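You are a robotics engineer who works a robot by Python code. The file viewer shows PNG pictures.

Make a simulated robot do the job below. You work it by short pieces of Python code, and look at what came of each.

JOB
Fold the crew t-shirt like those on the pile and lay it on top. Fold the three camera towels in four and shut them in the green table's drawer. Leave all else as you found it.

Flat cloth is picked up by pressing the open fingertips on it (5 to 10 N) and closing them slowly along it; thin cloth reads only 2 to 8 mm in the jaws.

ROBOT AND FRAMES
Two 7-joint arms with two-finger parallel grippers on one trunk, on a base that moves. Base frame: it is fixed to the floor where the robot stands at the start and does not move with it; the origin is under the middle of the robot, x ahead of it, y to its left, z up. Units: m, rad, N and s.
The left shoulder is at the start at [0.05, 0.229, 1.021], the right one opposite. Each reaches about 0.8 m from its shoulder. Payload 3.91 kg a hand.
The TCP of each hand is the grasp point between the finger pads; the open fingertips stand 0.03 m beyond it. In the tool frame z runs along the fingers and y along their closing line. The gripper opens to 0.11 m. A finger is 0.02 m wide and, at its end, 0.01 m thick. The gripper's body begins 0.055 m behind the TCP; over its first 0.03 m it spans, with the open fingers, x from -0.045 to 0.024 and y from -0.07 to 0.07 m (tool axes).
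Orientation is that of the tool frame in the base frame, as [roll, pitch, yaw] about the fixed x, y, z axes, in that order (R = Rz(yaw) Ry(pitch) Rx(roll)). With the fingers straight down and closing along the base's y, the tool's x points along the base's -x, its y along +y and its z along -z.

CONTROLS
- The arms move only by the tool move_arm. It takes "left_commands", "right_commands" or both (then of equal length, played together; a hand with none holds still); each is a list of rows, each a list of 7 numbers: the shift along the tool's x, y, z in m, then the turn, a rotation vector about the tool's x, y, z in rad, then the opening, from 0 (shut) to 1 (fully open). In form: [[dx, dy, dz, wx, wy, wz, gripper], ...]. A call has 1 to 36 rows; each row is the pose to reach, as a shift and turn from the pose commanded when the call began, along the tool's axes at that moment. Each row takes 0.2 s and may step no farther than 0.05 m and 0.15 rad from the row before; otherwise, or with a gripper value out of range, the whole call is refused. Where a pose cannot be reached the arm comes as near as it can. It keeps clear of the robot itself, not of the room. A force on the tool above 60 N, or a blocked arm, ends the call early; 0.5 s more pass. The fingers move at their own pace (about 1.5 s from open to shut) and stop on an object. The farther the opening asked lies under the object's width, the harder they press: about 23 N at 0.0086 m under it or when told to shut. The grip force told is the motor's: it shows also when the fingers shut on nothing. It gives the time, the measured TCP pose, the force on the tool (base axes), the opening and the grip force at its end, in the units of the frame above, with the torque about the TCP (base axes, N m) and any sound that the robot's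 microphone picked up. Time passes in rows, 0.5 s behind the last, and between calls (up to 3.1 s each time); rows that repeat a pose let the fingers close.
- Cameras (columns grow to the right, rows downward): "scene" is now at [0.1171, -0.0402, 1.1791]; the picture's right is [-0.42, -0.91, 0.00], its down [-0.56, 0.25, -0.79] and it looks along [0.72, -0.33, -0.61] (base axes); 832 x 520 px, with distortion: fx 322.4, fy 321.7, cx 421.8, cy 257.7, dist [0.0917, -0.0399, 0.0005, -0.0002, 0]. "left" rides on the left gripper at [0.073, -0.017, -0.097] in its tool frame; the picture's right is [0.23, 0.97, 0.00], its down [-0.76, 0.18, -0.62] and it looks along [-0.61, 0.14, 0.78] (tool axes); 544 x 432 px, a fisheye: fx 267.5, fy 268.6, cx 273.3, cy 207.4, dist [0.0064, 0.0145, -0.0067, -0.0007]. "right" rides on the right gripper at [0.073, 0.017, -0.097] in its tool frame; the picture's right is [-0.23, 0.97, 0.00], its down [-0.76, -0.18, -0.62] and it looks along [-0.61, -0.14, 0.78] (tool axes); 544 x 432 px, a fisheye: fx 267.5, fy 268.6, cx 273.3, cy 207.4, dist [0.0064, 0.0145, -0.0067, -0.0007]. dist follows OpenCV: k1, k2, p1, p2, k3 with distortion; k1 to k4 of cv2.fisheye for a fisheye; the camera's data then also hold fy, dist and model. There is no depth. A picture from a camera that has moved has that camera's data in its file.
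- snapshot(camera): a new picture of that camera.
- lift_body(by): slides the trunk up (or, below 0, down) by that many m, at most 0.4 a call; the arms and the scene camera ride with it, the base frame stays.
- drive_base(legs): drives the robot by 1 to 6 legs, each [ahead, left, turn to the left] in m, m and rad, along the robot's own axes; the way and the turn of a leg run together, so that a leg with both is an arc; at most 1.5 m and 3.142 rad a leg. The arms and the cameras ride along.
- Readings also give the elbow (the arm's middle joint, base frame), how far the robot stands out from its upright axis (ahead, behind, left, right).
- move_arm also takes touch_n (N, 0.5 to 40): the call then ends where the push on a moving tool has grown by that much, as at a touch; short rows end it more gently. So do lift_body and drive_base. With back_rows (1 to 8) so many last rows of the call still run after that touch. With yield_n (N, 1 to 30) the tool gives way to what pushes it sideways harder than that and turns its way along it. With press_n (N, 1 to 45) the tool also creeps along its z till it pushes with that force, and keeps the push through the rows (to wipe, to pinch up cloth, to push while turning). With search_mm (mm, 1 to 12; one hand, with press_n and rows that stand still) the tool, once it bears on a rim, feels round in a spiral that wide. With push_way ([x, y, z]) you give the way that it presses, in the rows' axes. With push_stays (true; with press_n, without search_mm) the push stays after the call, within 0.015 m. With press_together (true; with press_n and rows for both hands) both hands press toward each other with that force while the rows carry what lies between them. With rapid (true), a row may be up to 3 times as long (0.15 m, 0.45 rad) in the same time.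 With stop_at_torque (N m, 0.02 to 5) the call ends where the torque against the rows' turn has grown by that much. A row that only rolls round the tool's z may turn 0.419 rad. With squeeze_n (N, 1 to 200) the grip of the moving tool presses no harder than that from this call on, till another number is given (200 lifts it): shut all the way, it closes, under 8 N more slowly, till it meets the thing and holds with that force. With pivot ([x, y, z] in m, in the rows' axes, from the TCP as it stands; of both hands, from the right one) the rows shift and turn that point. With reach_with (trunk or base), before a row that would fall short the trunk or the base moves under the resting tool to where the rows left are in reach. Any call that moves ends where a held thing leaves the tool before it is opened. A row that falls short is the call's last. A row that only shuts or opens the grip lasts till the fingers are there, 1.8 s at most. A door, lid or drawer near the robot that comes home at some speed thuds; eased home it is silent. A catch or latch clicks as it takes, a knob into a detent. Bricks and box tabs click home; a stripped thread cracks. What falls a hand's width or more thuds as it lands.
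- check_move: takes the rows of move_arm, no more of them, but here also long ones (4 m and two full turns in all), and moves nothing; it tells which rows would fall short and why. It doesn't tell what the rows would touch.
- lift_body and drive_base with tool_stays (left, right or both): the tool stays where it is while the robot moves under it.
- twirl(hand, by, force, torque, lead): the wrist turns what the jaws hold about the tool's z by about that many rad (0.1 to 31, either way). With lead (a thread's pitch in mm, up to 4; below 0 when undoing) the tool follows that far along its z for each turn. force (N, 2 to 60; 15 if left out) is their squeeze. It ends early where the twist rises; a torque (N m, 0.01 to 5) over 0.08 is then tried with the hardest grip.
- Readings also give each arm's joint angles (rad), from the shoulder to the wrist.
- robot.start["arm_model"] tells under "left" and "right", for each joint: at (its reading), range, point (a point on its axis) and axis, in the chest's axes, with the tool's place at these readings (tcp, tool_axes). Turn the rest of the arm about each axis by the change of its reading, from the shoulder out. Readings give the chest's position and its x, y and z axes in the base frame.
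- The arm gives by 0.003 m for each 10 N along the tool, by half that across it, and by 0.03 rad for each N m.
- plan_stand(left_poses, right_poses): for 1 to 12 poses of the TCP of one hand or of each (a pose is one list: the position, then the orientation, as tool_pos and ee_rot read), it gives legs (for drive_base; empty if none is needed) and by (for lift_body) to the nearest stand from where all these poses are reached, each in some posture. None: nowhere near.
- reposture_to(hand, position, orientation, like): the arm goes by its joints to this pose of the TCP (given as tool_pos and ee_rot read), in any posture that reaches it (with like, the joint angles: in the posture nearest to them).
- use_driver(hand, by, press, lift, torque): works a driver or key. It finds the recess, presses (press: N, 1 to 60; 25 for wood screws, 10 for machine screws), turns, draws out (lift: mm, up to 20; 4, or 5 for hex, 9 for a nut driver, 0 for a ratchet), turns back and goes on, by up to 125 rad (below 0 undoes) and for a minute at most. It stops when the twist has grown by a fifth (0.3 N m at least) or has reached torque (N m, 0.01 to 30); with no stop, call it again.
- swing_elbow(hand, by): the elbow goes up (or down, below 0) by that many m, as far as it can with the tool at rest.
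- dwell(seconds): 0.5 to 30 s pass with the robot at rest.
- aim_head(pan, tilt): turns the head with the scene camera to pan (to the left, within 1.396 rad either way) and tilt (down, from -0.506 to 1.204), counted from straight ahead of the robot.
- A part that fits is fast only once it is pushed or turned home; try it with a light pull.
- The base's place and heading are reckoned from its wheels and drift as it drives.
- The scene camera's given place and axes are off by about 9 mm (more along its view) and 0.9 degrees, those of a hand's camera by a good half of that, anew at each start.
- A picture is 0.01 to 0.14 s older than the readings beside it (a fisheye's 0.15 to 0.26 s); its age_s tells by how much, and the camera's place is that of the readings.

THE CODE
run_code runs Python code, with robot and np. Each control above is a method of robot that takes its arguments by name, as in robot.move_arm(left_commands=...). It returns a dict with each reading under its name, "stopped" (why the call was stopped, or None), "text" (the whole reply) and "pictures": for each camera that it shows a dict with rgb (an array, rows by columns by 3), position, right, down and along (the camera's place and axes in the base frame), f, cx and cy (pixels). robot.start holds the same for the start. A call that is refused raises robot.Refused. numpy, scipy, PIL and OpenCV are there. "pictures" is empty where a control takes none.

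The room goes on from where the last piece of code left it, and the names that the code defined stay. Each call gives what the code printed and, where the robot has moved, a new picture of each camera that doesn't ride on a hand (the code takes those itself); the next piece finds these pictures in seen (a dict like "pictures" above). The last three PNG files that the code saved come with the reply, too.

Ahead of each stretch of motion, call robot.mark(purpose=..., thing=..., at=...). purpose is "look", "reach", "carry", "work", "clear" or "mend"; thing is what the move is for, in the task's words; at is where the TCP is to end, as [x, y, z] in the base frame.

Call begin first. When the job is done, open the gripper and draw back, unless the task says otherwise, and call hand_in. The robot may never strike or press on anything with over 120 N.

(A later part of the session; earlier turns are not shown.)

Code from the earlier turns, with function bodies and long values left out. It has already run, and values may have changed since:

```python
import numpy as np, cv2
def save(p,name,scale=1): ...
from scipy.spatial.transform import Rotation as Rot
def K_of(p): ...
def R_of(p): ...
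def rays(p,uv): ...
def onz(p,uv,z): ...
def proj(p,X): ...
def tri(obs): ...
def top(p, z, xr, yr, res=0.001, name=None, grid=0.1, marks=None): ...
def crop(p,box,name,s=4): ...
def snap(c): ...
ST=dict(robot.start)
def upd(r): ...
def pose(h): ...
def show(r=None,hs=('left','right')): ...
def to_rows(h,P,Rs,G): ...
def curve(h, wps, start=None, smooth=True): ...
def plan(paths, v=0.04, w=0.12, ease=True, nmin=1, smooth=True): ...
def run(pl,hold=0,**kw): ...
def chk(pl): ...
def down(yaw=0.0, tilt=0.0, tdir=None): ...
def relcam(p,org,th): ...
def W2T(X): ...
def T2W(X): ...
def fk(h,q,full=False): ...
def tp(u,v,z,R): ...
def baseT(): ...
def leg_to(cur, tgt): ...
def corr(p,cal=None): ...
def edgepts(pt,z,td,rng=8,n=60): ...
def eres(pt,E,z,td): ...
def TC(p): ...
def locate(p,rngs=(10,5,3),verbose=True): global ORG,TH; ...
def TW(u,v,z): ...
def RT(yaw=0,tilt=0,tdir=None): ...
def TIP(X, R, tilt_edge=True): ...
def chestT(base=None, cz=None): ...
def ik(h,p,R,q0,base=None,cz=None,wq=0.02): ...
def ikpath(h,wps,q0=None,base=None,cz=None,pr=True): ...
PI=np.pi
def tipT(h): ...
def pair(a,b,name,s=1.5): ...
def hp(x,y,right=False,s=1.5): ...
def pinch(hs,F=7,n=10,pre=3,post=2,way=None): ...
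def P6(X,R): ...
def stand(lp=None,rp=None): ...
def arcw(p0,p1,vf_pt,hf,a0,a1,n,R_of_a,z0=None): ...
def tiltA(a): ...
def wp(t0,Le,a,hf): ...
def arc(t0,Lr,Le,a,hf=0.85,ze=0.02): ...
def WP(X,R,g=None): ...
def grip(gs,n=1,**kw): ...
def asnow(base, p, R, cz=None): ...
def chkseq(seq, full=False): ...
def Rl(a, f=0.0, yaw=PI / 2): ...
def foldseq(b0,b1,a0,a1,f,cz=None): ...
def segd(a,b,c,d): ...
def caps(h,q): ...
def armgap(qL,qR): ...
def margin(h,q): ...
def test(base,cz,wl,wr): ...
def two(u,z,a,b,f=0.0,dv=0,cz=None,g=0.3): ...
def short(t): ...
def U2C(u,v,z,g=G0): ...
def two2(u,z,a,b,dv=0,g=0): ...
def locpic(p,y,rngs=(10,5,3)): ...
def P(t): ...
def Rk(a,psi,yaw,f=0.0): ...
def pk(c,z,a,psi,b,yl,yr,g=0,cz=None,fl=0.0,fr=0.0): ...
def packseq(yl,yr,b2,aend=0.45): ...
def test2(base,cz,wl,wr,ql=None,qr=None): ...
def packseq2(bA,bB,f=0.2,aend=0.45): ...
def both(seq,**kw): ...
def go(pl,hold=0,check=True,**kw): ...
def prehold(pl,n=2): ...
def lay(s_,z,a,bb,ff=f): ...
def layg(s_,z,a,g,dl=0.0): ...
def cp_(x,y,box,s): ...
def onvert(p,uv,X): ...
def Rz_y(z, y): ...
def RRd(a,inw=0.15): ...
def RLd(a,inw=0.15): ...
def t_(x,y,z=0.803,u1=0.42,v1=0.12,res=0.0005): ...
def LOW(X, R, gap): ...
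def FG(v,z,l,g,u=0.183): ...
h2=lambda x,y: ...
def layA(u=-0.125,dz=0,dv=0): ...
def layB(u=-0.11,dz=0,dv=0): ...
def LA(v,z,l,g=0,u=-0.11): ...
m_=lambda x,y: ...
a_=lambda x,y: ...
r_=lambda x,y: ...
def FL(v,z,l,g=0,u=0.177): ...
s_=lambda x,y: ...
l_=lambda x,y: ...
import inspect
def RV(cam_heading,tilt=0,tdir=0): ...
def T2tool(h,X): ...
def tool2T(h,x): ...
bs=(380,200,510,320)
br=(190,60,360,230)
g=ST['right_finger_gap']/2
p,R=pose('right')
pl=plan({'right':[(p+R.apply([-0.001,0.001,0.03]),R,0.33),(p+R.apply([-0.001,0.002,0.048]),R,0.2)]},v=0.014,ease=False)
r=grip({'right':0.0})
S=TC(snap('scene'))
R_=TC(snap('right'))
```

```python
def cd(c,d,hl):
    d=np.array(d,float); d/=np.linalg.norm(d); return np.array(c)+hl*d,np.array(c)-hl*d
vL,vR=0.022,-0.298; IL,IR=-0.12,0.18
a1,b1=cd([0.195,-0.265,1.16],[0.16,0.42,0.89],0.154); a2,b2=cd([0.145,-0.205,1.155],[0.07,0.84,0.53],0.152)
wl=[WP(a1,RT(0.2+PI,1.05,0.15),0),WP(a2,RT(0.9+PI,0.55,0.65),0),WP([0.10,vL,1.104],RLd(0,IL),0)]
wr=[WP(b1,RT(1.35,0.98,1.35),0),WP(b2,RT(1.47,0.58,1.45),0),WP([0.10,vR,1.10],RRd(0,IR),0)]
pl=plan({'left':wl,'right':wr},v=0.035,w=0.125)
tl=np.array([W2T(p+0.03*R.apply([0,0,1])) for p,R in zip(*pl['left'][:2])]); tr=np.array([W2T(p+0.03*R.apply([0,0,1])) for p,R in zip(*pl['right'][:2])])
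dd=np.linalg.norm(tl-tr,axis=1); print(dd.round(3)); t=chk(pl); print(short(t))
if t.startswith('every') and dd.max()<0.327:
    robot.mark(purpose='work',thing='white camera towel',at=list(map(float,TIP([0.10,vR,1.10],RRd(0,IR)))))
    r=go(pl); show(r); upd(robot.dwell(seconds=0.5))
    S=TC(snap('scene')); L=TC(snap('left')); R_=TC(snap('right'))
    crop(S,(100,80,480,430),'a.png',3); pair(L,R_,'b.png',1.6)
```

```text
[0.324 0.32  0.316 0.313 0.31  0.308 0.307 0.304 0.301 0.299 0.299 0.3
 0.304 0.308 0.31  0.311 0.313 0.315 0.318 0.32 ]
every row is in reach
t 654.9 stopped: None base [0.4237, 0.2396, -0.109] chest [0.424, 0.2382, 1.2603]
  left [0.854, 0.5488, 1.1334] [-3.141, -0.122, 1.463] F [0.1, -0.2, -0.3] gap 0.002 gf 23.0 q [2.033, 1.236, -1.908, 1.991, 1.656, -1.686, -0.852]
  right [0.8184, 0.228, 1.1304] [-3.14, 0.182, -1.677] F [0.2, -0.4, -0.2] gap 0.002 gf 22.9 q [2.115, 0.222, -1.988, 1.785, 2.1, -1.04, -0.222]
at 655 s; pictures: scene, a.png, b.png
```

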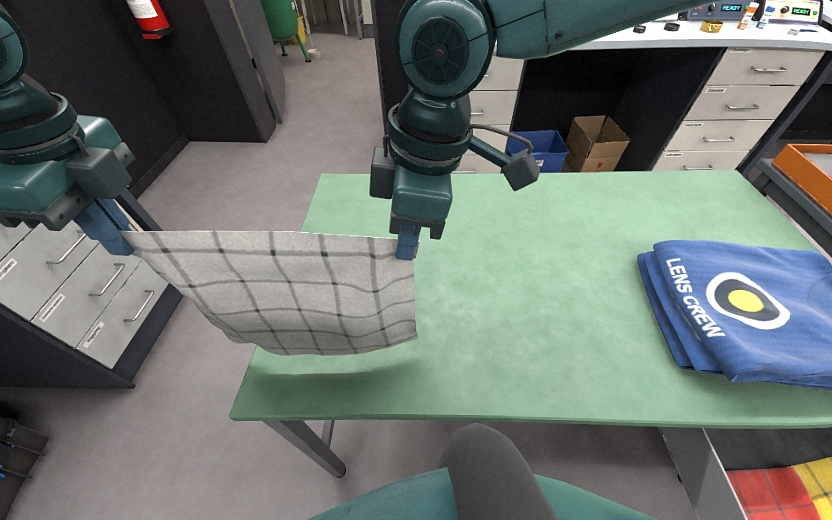

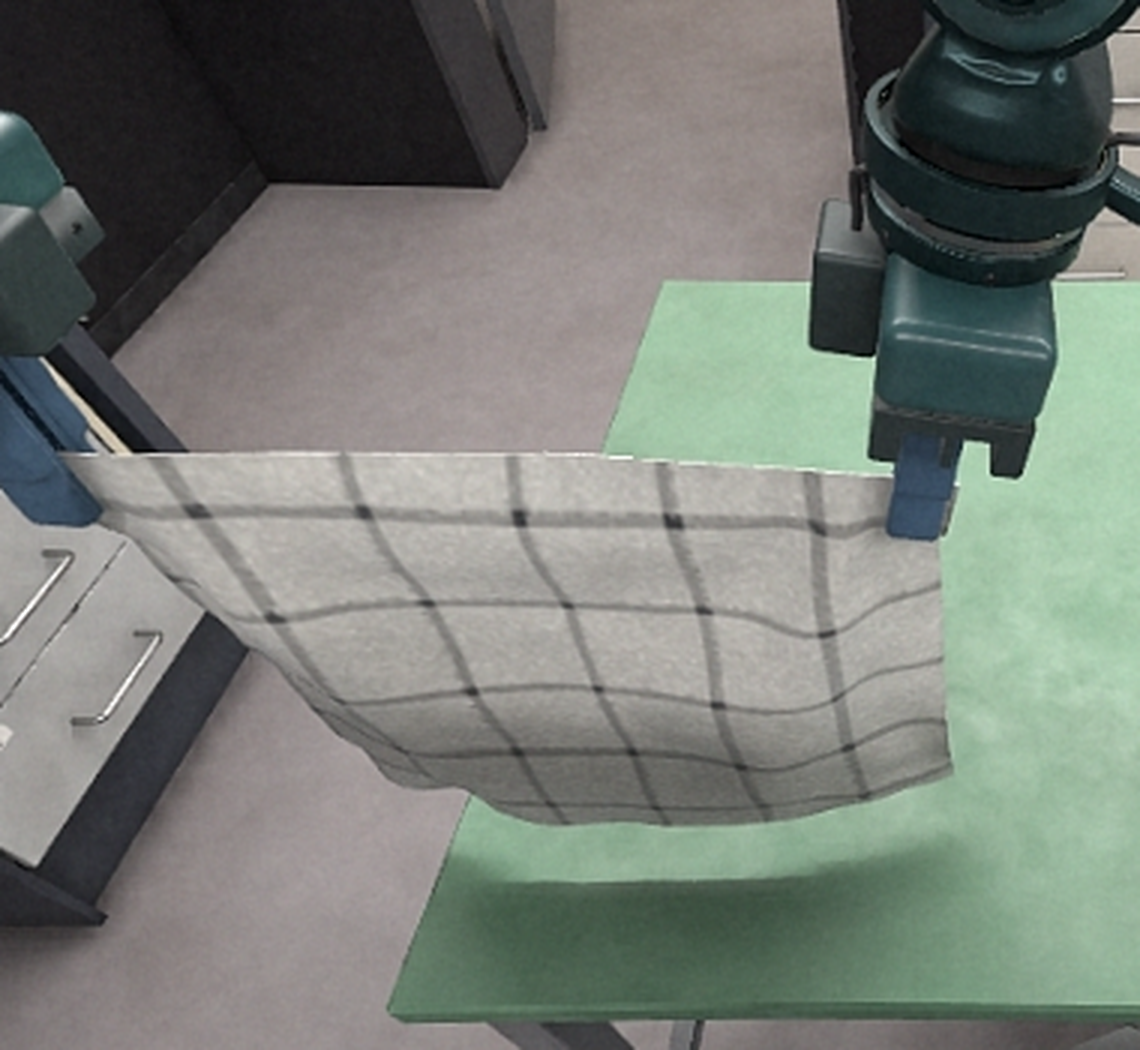

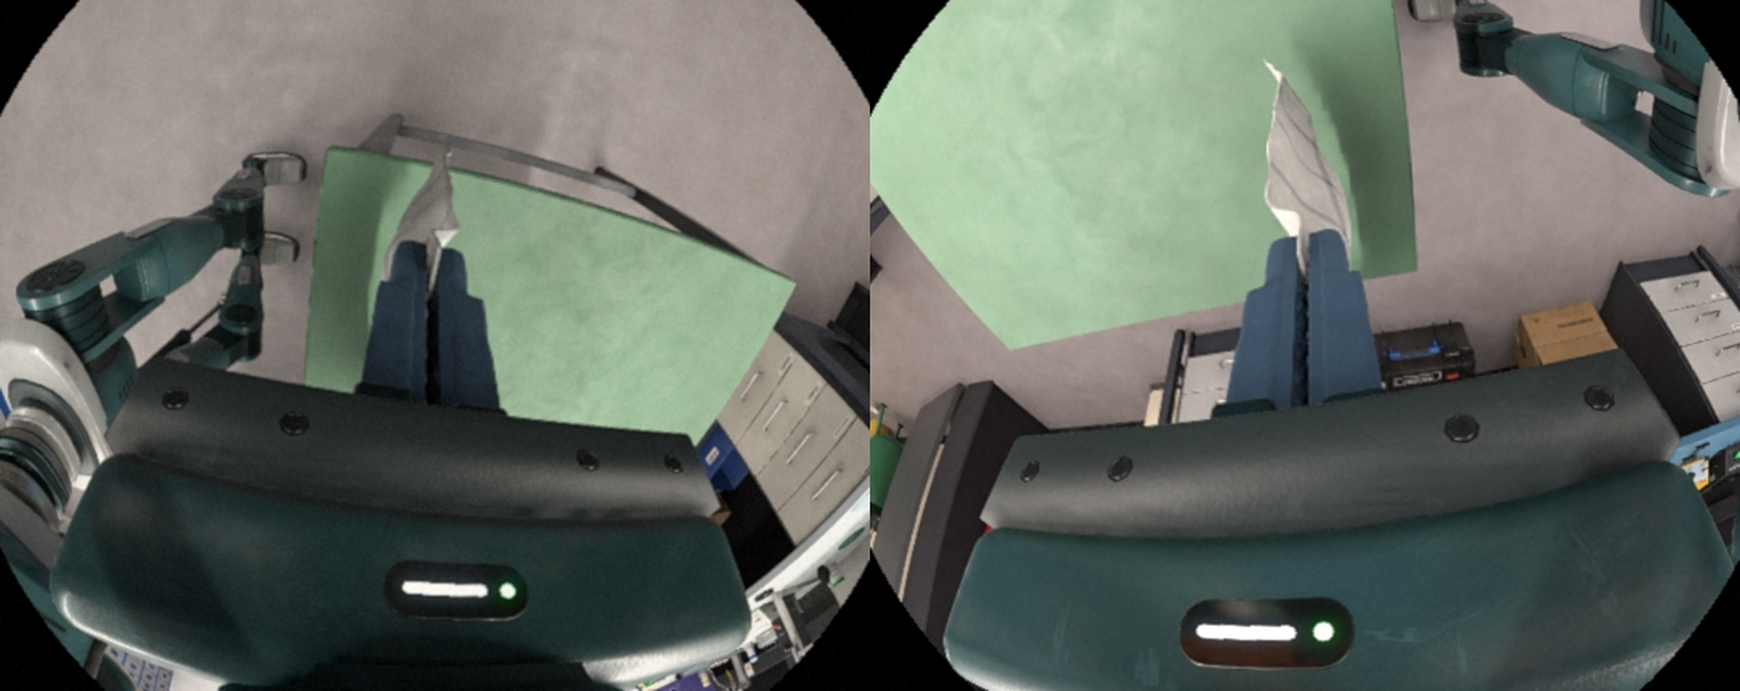

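```python
def both2(seq,g=0): return {'left':[WP([u,vL,z+0.004],RLd(a,IL),g) for u,z,a in seq],'right':[WP([u,vR,z],RRd(a,IR),g) for u,z,a in seq]}
pl=plan(both2([(0.112,1.074,0),(0.15,1.048,0),(0.205,1.0,0.02),(0.27,0.918,0.05)]),v=0.022,w=0.1)
robot.mark(purpose='work',thing='white camera towel',at=list(map(float,TIP([0.27,vR,0.918],RRd(0.05,IR)))))
r=go(pl); show(r)
S=TC(snap('scene')); L=TC(snap('left')); R_=TC(snap('right'))
crop(S,(150,150,480,430),'a.png',3); pair(L,R_,'b.png',1.6)
top(S,0.80,(-0.03,0.35),(-0.42,0.12),0.0006,'t.png',0.05)
```

```text
t 658.5 stopped: None base [0.4237, 0.2396, -0.109] chest [0.4239, 0.2383, 1.2598]
  left [1.0213, 0.5298, 0.9521] [3.091, -0.115, 1.464] F [-0.1, -0.2, -0.3] gap 0.002 gf 23.5 q [1.569, 0.738, -1.988, 1.187, 1.597, -1.185, -1.11]
  right [0.9857, 0.2108, 0.9467] [-3.094, 0.176, -1.677] F [0.1, -0.1, 0.1] gap 0.002 gf 22.9 q [1.562, -0.024, -2.089, 0.915, 1.988, -0.997, -0.731]
at 659 s; pictures: scene, a.png, b.png, t.png
```

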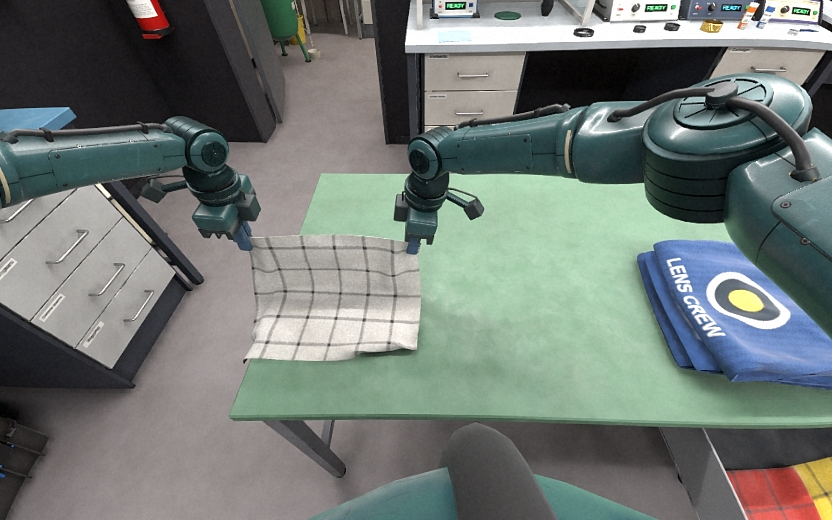

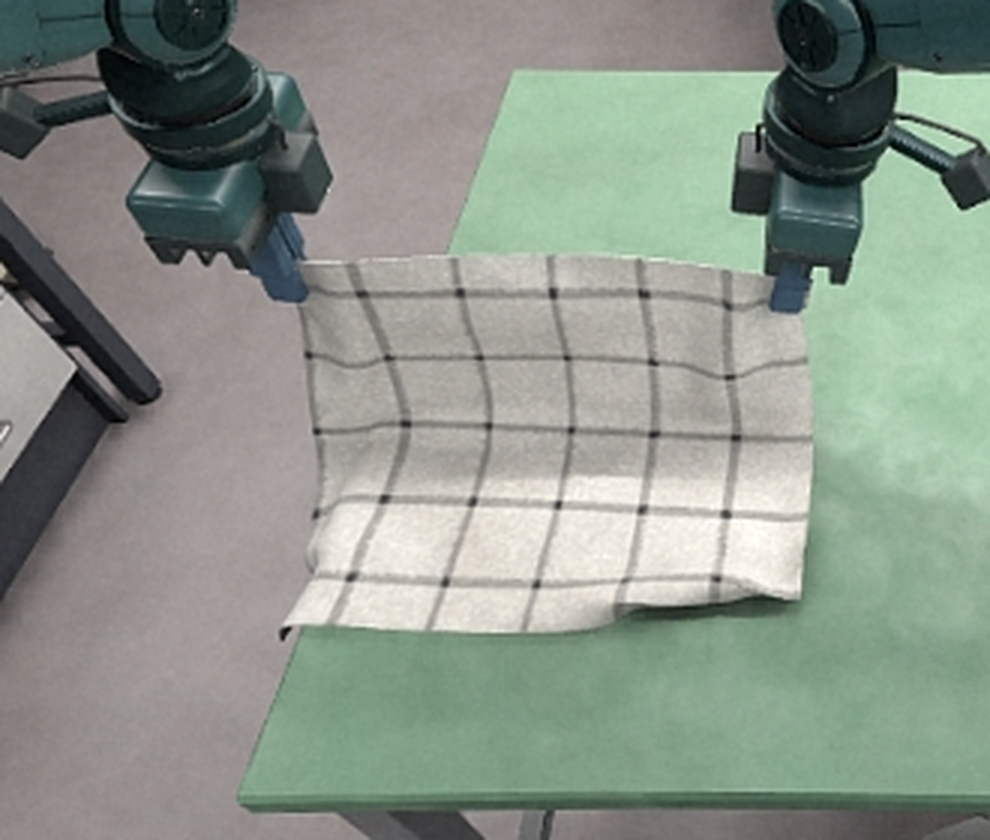

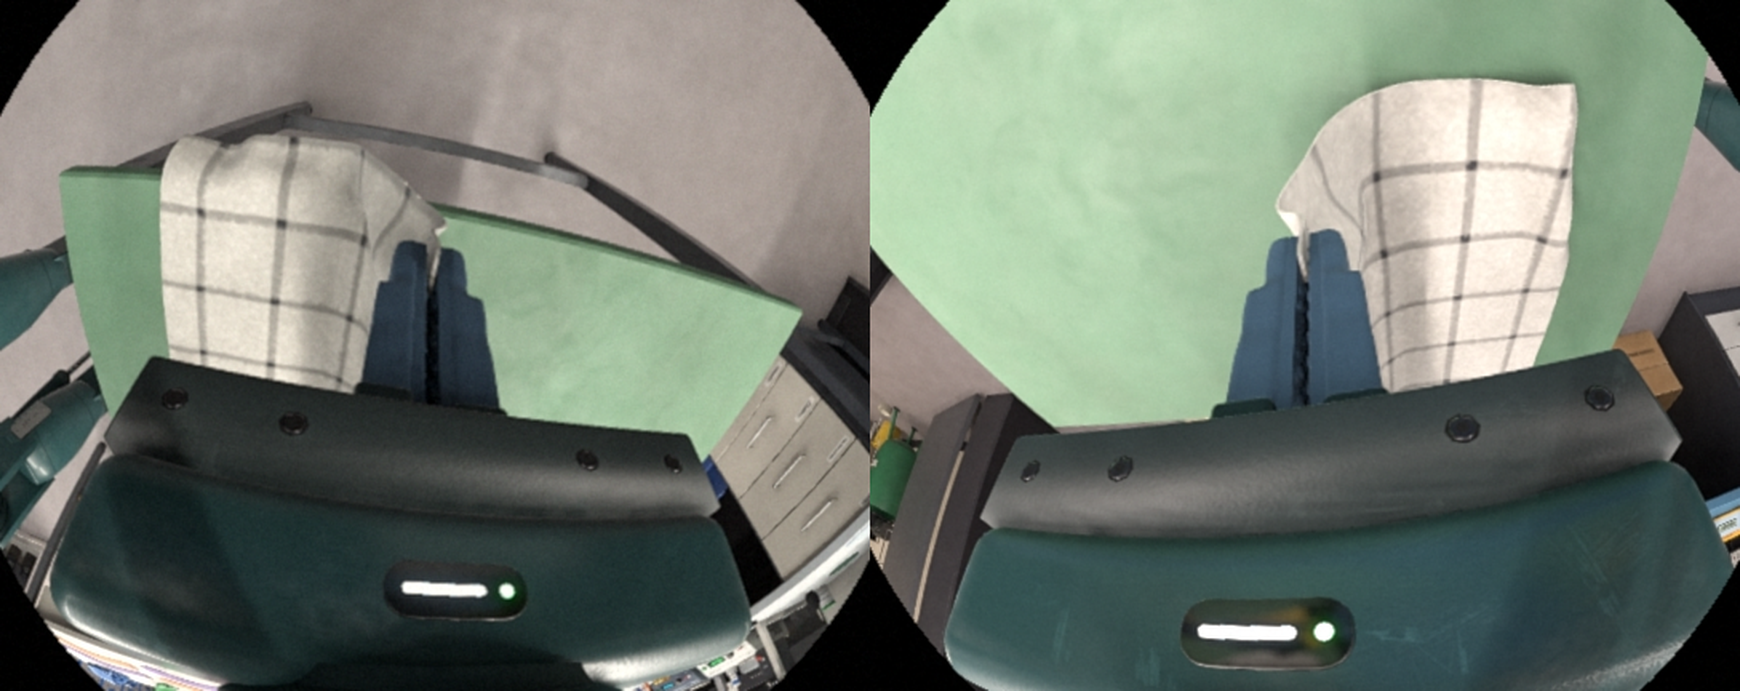

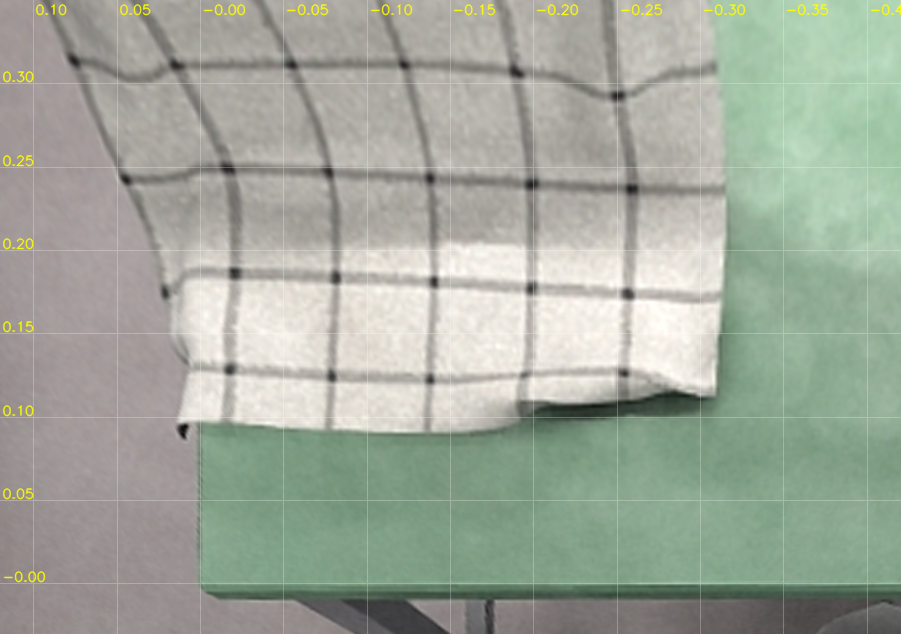

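```python
pl=plan(both2([(0.31,0.916,0.15),(0.355,0.914,0.25)]),v=0.016,w=0.1)
robot.mark(purpose='mend',thing='white camera towel',at=list(map(float,TIP([0.355,vR,0.914],RRd(0.25,IR)))))
r=go(pl); show(r)
S=TC(snap('scene')); L=TC(snap('left')); R_=TC(snap('right'))
crop(S,(180,150,480,400),'a.png',4); pair(L,R_,'b.png',1.6)
top(S,0.80,(0.05,0.42),(-0.42,0.12),0.0006,'t.png',0.05)
```

```text
t 660.2 stopped: None base [0.4237, 0.2396, -0.109] chest [0.4237, 0.2386, 1.2608]
  left [1.0993, 0.5226, 0.947] [2.894, -0.121, 1.465] F [0.0, -0.4, 0.0] gap 0.002 gf 23.3 q [1.489, 0.578, -1.941, 0.864, 1.588, -1.009, -1.237]
  right [1.0647, 0.2029, 0.9421] [-2.901, 0.185, -1.683] F [0.0, 0.1, -0.3] gap 0.002 gf 23.3 q [1.422, -0.211, -2.063, 0.393, 1.965, -0.962, -0.965]
at 660 s; pictures: scene, a.png, b.png, t.png
```

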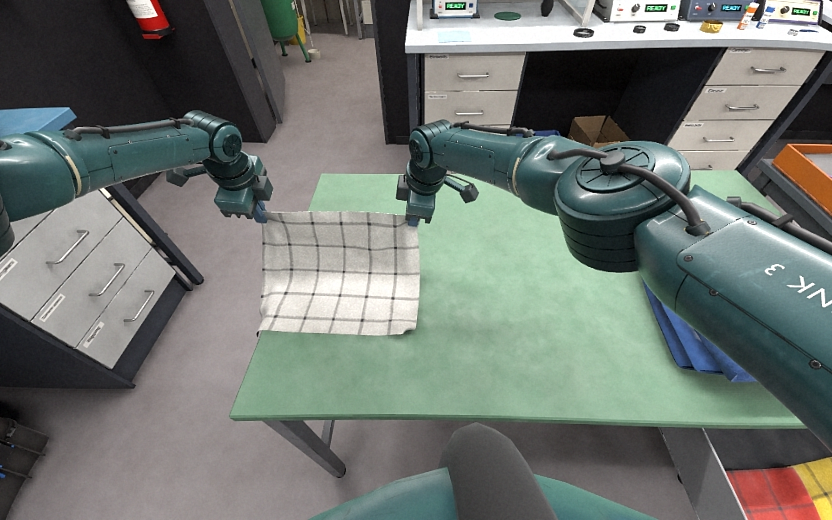

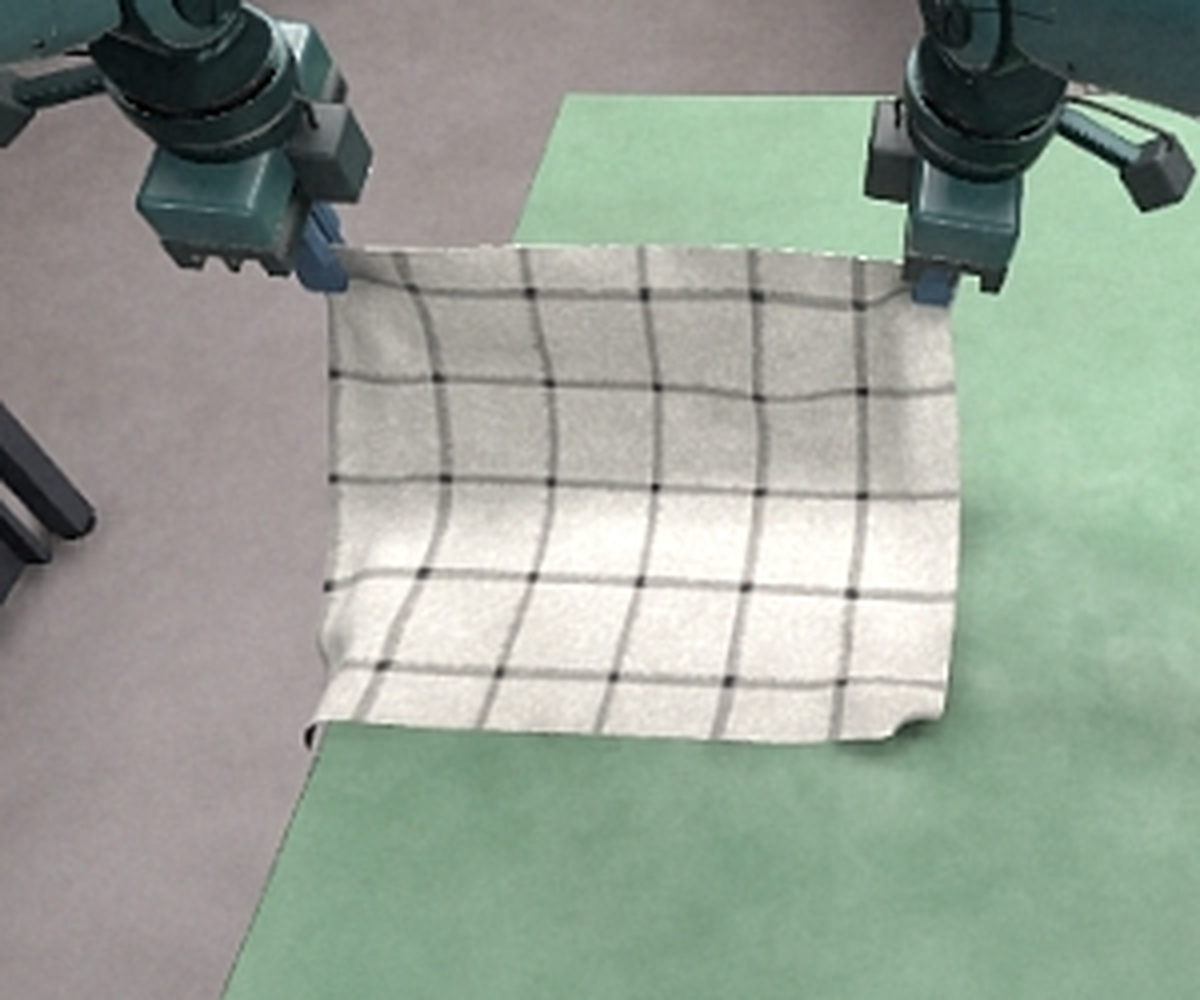

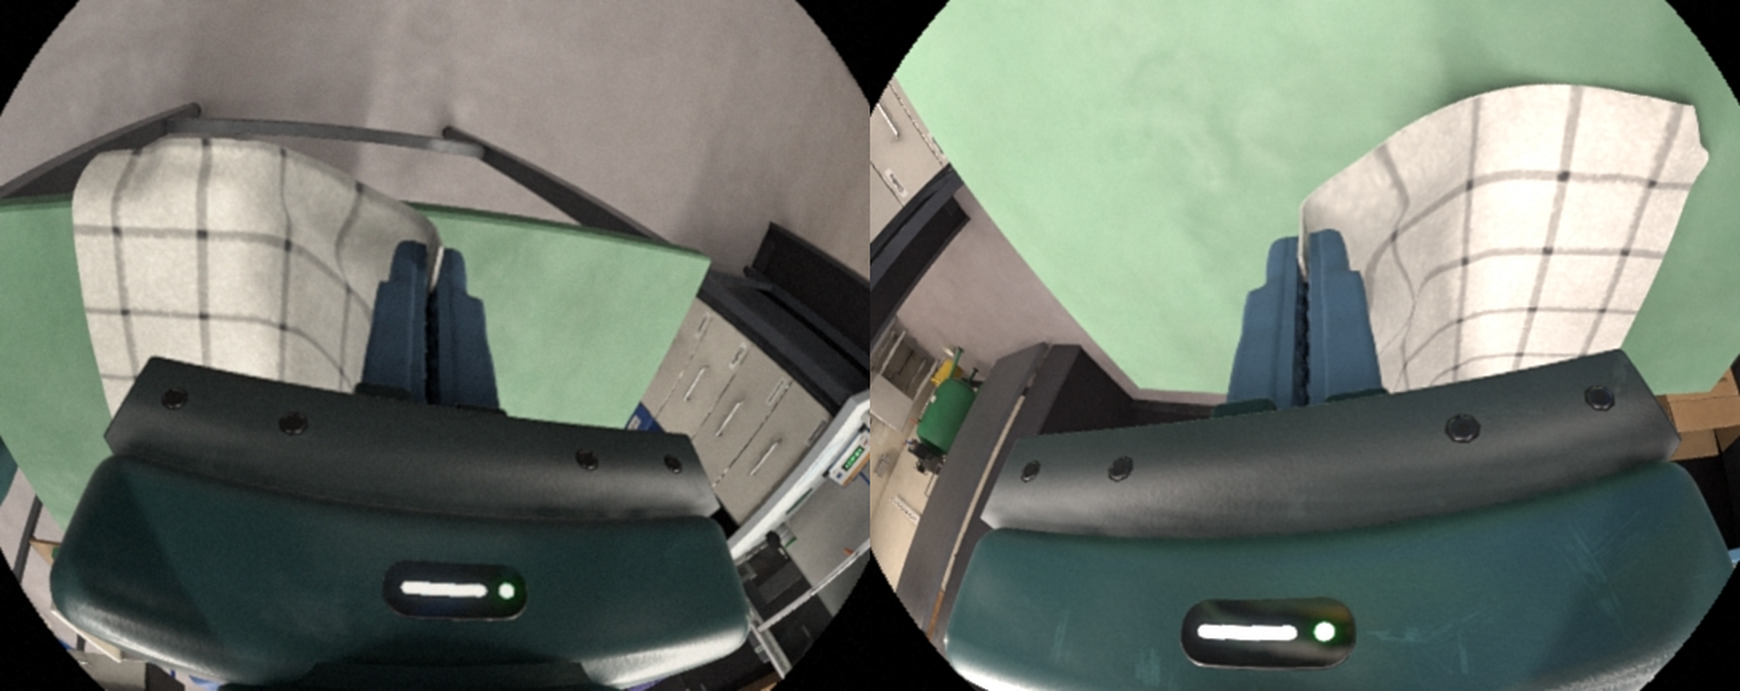

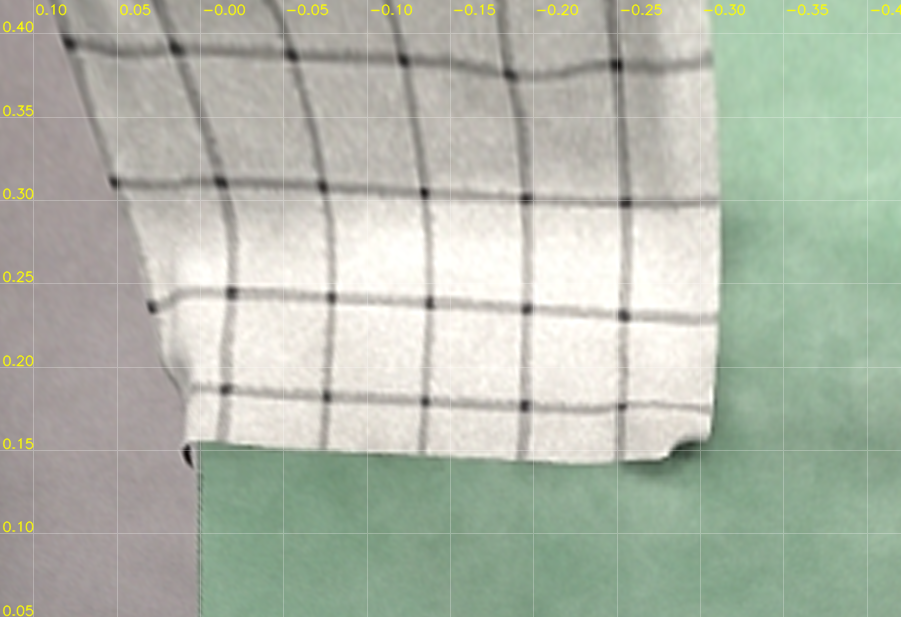

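```python
pl=plan({'left':[WP([0.38,vL,0.918],RLd(0.38,IL),0)],'right':[WP([0.39,vR,0.914],RRd(0.42,IR),0)]},v=0.012,w=0.08)
r=go(pl); show(r)
S=TC(snap('scene')); L=TC(snap('left')); R_=TC(snap('right'))
crop(S,(180,150,480,400),'a.png',4); pair(L,R_,'b.png',1.6)
top(S,0.80,(0.05,0.42),(-0.42,0.12),0.0006,'t.png',0.05)
```

```text
t 661.9 stopped: None base [0.4237, 0.2396, -0.109] chest [0.4239, 0.2385, 1.2608]
  left [1.1202, 0.5195, 0.9452] [2.763, -0.129, 1.463] F [0.2, -0.2, -0.2] gap 0.002 gf 23.0 q [1.47, 0.578, -1.937, 0.867, 1.51, -0.874, -1.192]
  right [1.0949, 0.1975, 0.9414] [-2.721, 0.195, -1.674] F [-0.3, 0.1, 0.4] gap 0.002 gf 23.1 q [1.401, -0.22, -2.093, 0.37, 1.873, -0.791, -0.908]
at 662 s; pictures: scene, a.png, b.png, t.png
```

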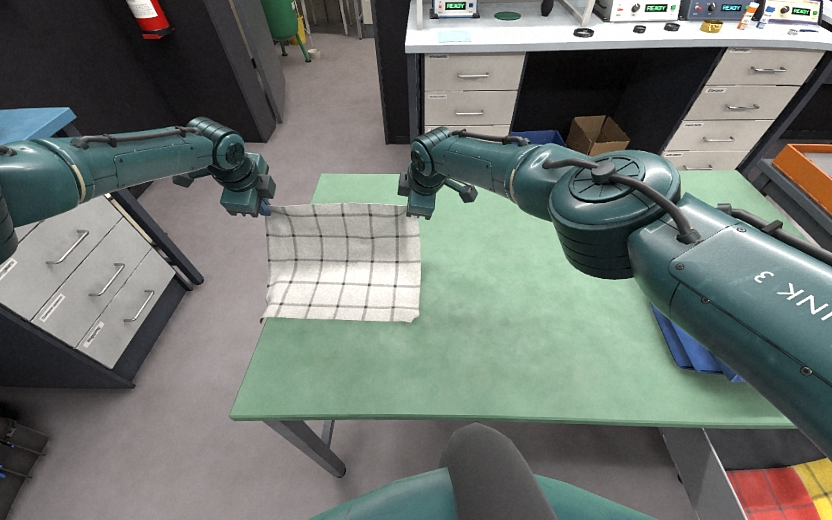

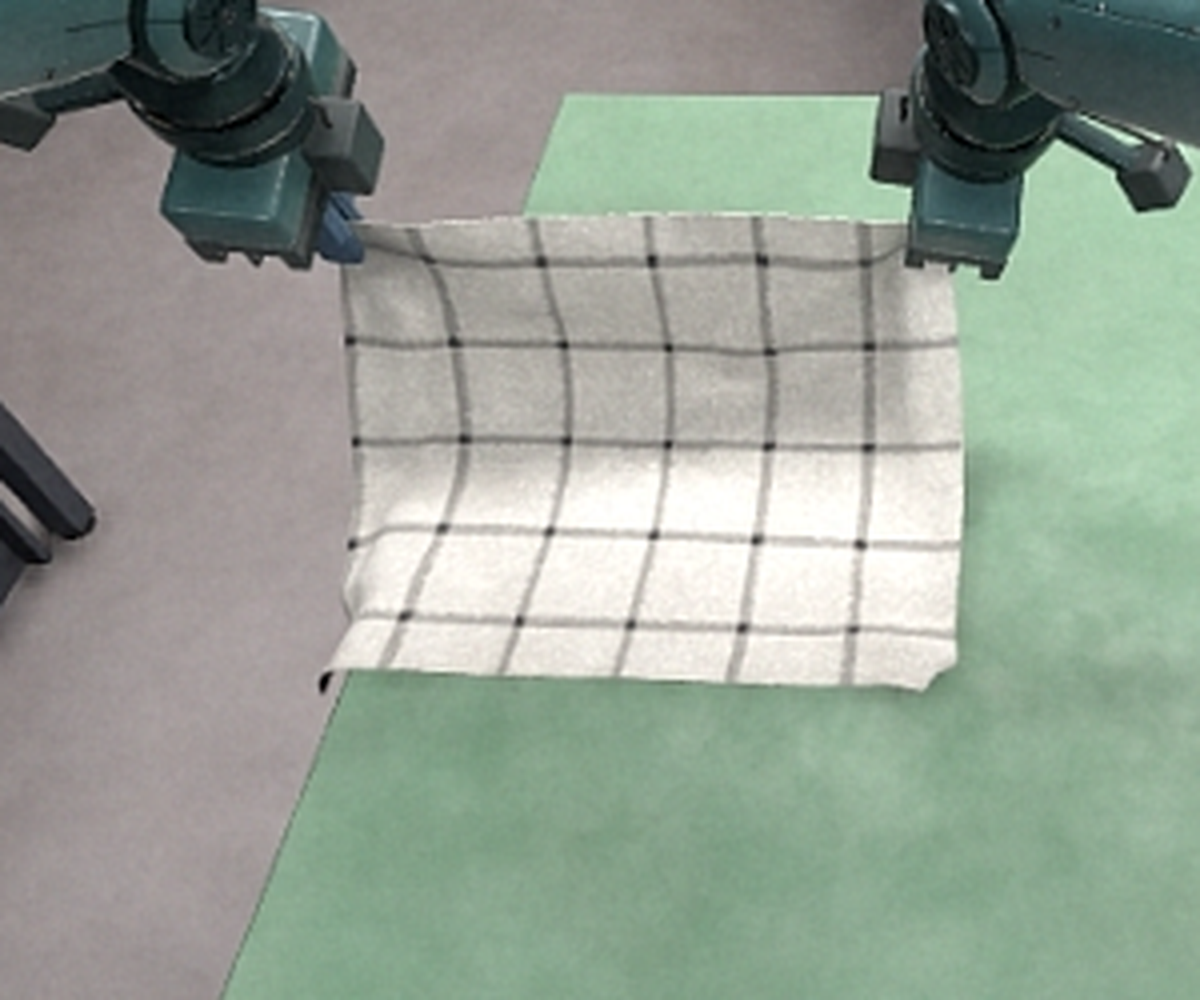

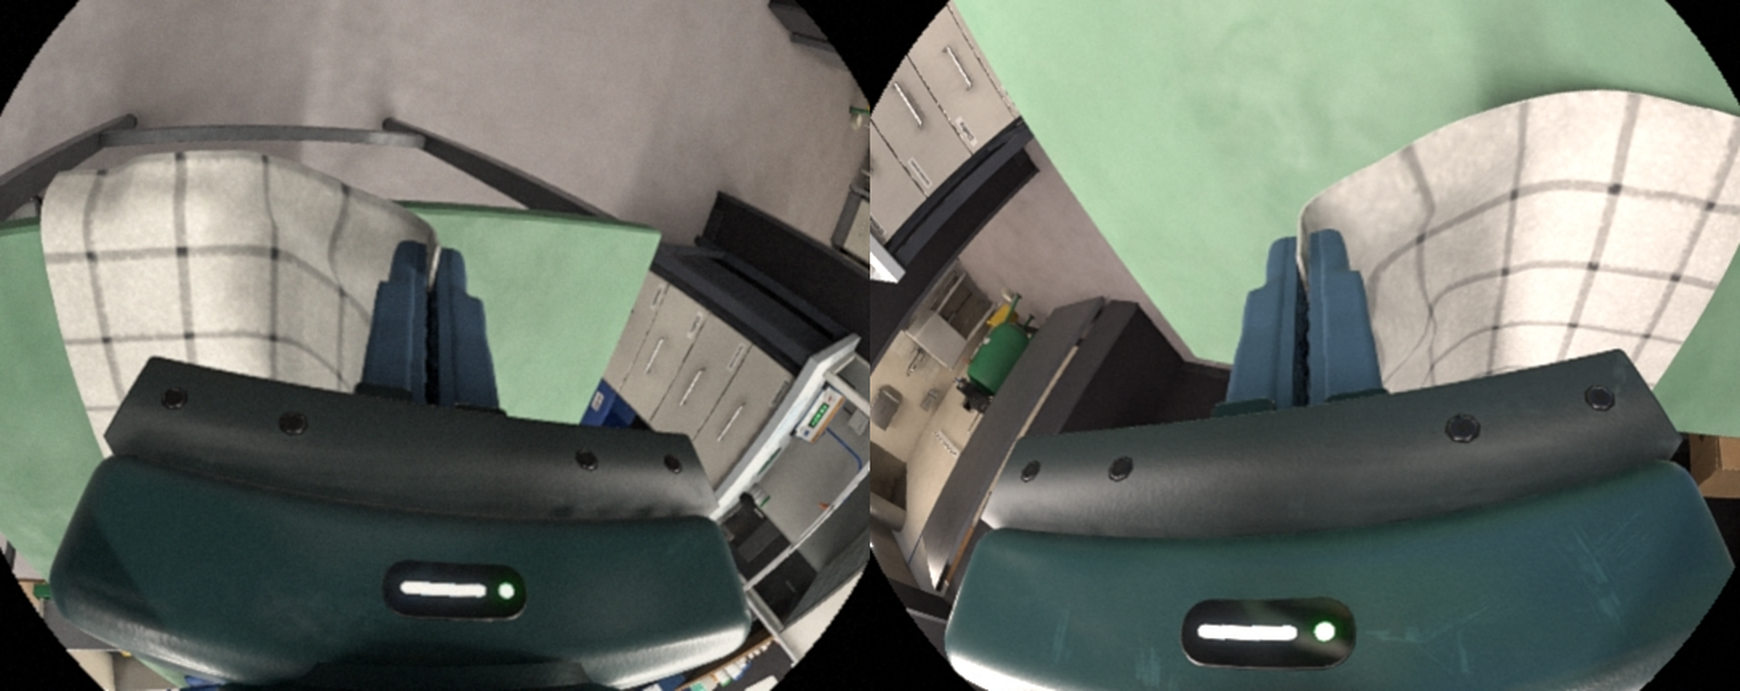

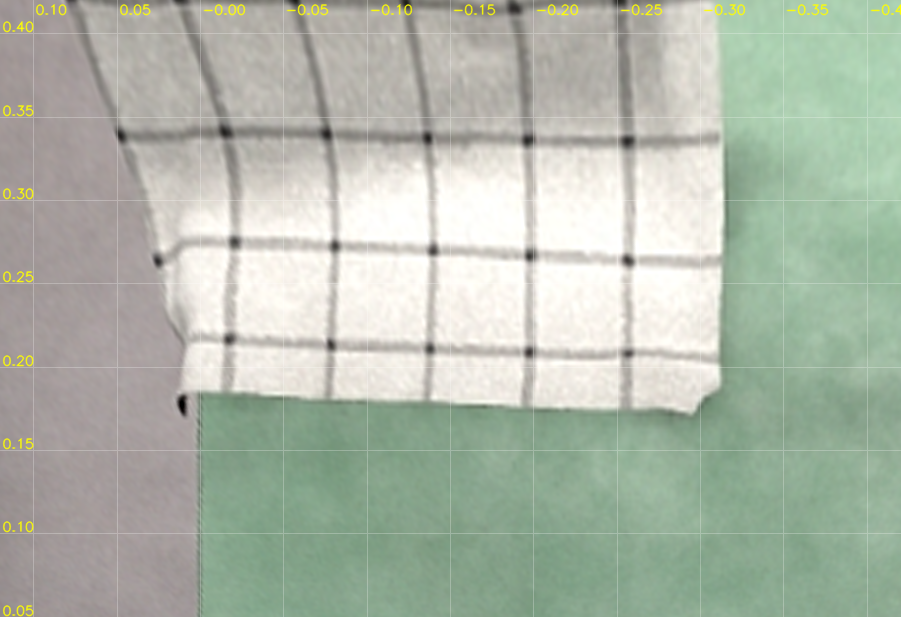

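```python
eL,eR=0.186,0.173
seq=[(0.167,0.918,0.25,0.0),(0.125,0.902,0.33,0.3),(0.083,0.875,0.54,0.7),(0.049,0.844,0.75,1),(0.028,0.82,0.9,1)]
wl=[WP([eL+du-0.004*f,vL+0.005*f,z+0.002],RLd(a,IL),0) for du,z,a,f in seq]
wr=[WP([eR+du,vR+0.005*f,z],RRd(a,IR),0) for du,z,a,f in seq]
pl=plan({'left':wl,'right':wr},v=0.02,w=0.09)
R=RRd(0.9,IR); X=TIP([eR+0.028,vR,0.82],R); print('right cam',W2T(X+R.apply([0.073,0.017,-0.097])).round(3),[W2T(X+R.apply([x,0.065,-0.055]))[2].round(3) for x in(-0.024,0.024)])
R=RLd(0.9,IL); X=TIP([eL+0.024,vL,0.822],R); print('left cam',W2T(X+R.apply([0.073,-0.017,-0.097])).round(3),[W2T(X+R.apply([x,-0.065,-0.055])).round(3) for x in(-0.024,0.024)])
robot.mark(purpose='work',thing='white camera towel',at=list(map(float,wr[-1][0])))
r=go(pl); show(r)
S=TC(snap('scene')); L=TC(snap('left')); R_=TC(snap('right'))
crop(S,(180,180,480,420),'a.png',4); pair(L,R_,'b.png',1.6)
top(S,0.803,(0.05,0.42),(-0.42,0.12),0.0006,'t.png',0.05)
```

```text
right cam [ 0.092 -0.387  0.865] [np.float64(0.831), np.float64(0.817)]
left cam [0.101 0.081 0.901] [array([ 0.103, -0.002,  0.82 ]), array([0.103, 0.045, 0.829])]
t 665.2 stopped: None base [0.4237, 0.2396, -0.109] chest [0.4238, 0.2384, 1.2606]
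  left [0.9402, 0.5443, 0.8408] [2.252, -0.189, 1.459] F [0.2, -0.4, -0.2] gap 0.002 gf 22.8 q [1.056, 1.065, -1.965, 1.719, -0.239, -0.782, 0.229]
  right [0.8964, 0.2257, 0.8387] [-2.264, 0.286, -1.683] F [0.0, 0.0, 0.2] gap 0.002 gf 23.2 q [1.21, 0.07, -2.204, 1.511, 0.112, -1.133, 0.85]
at 665 s; pictures: scene, a.png, b.png, t.png
```

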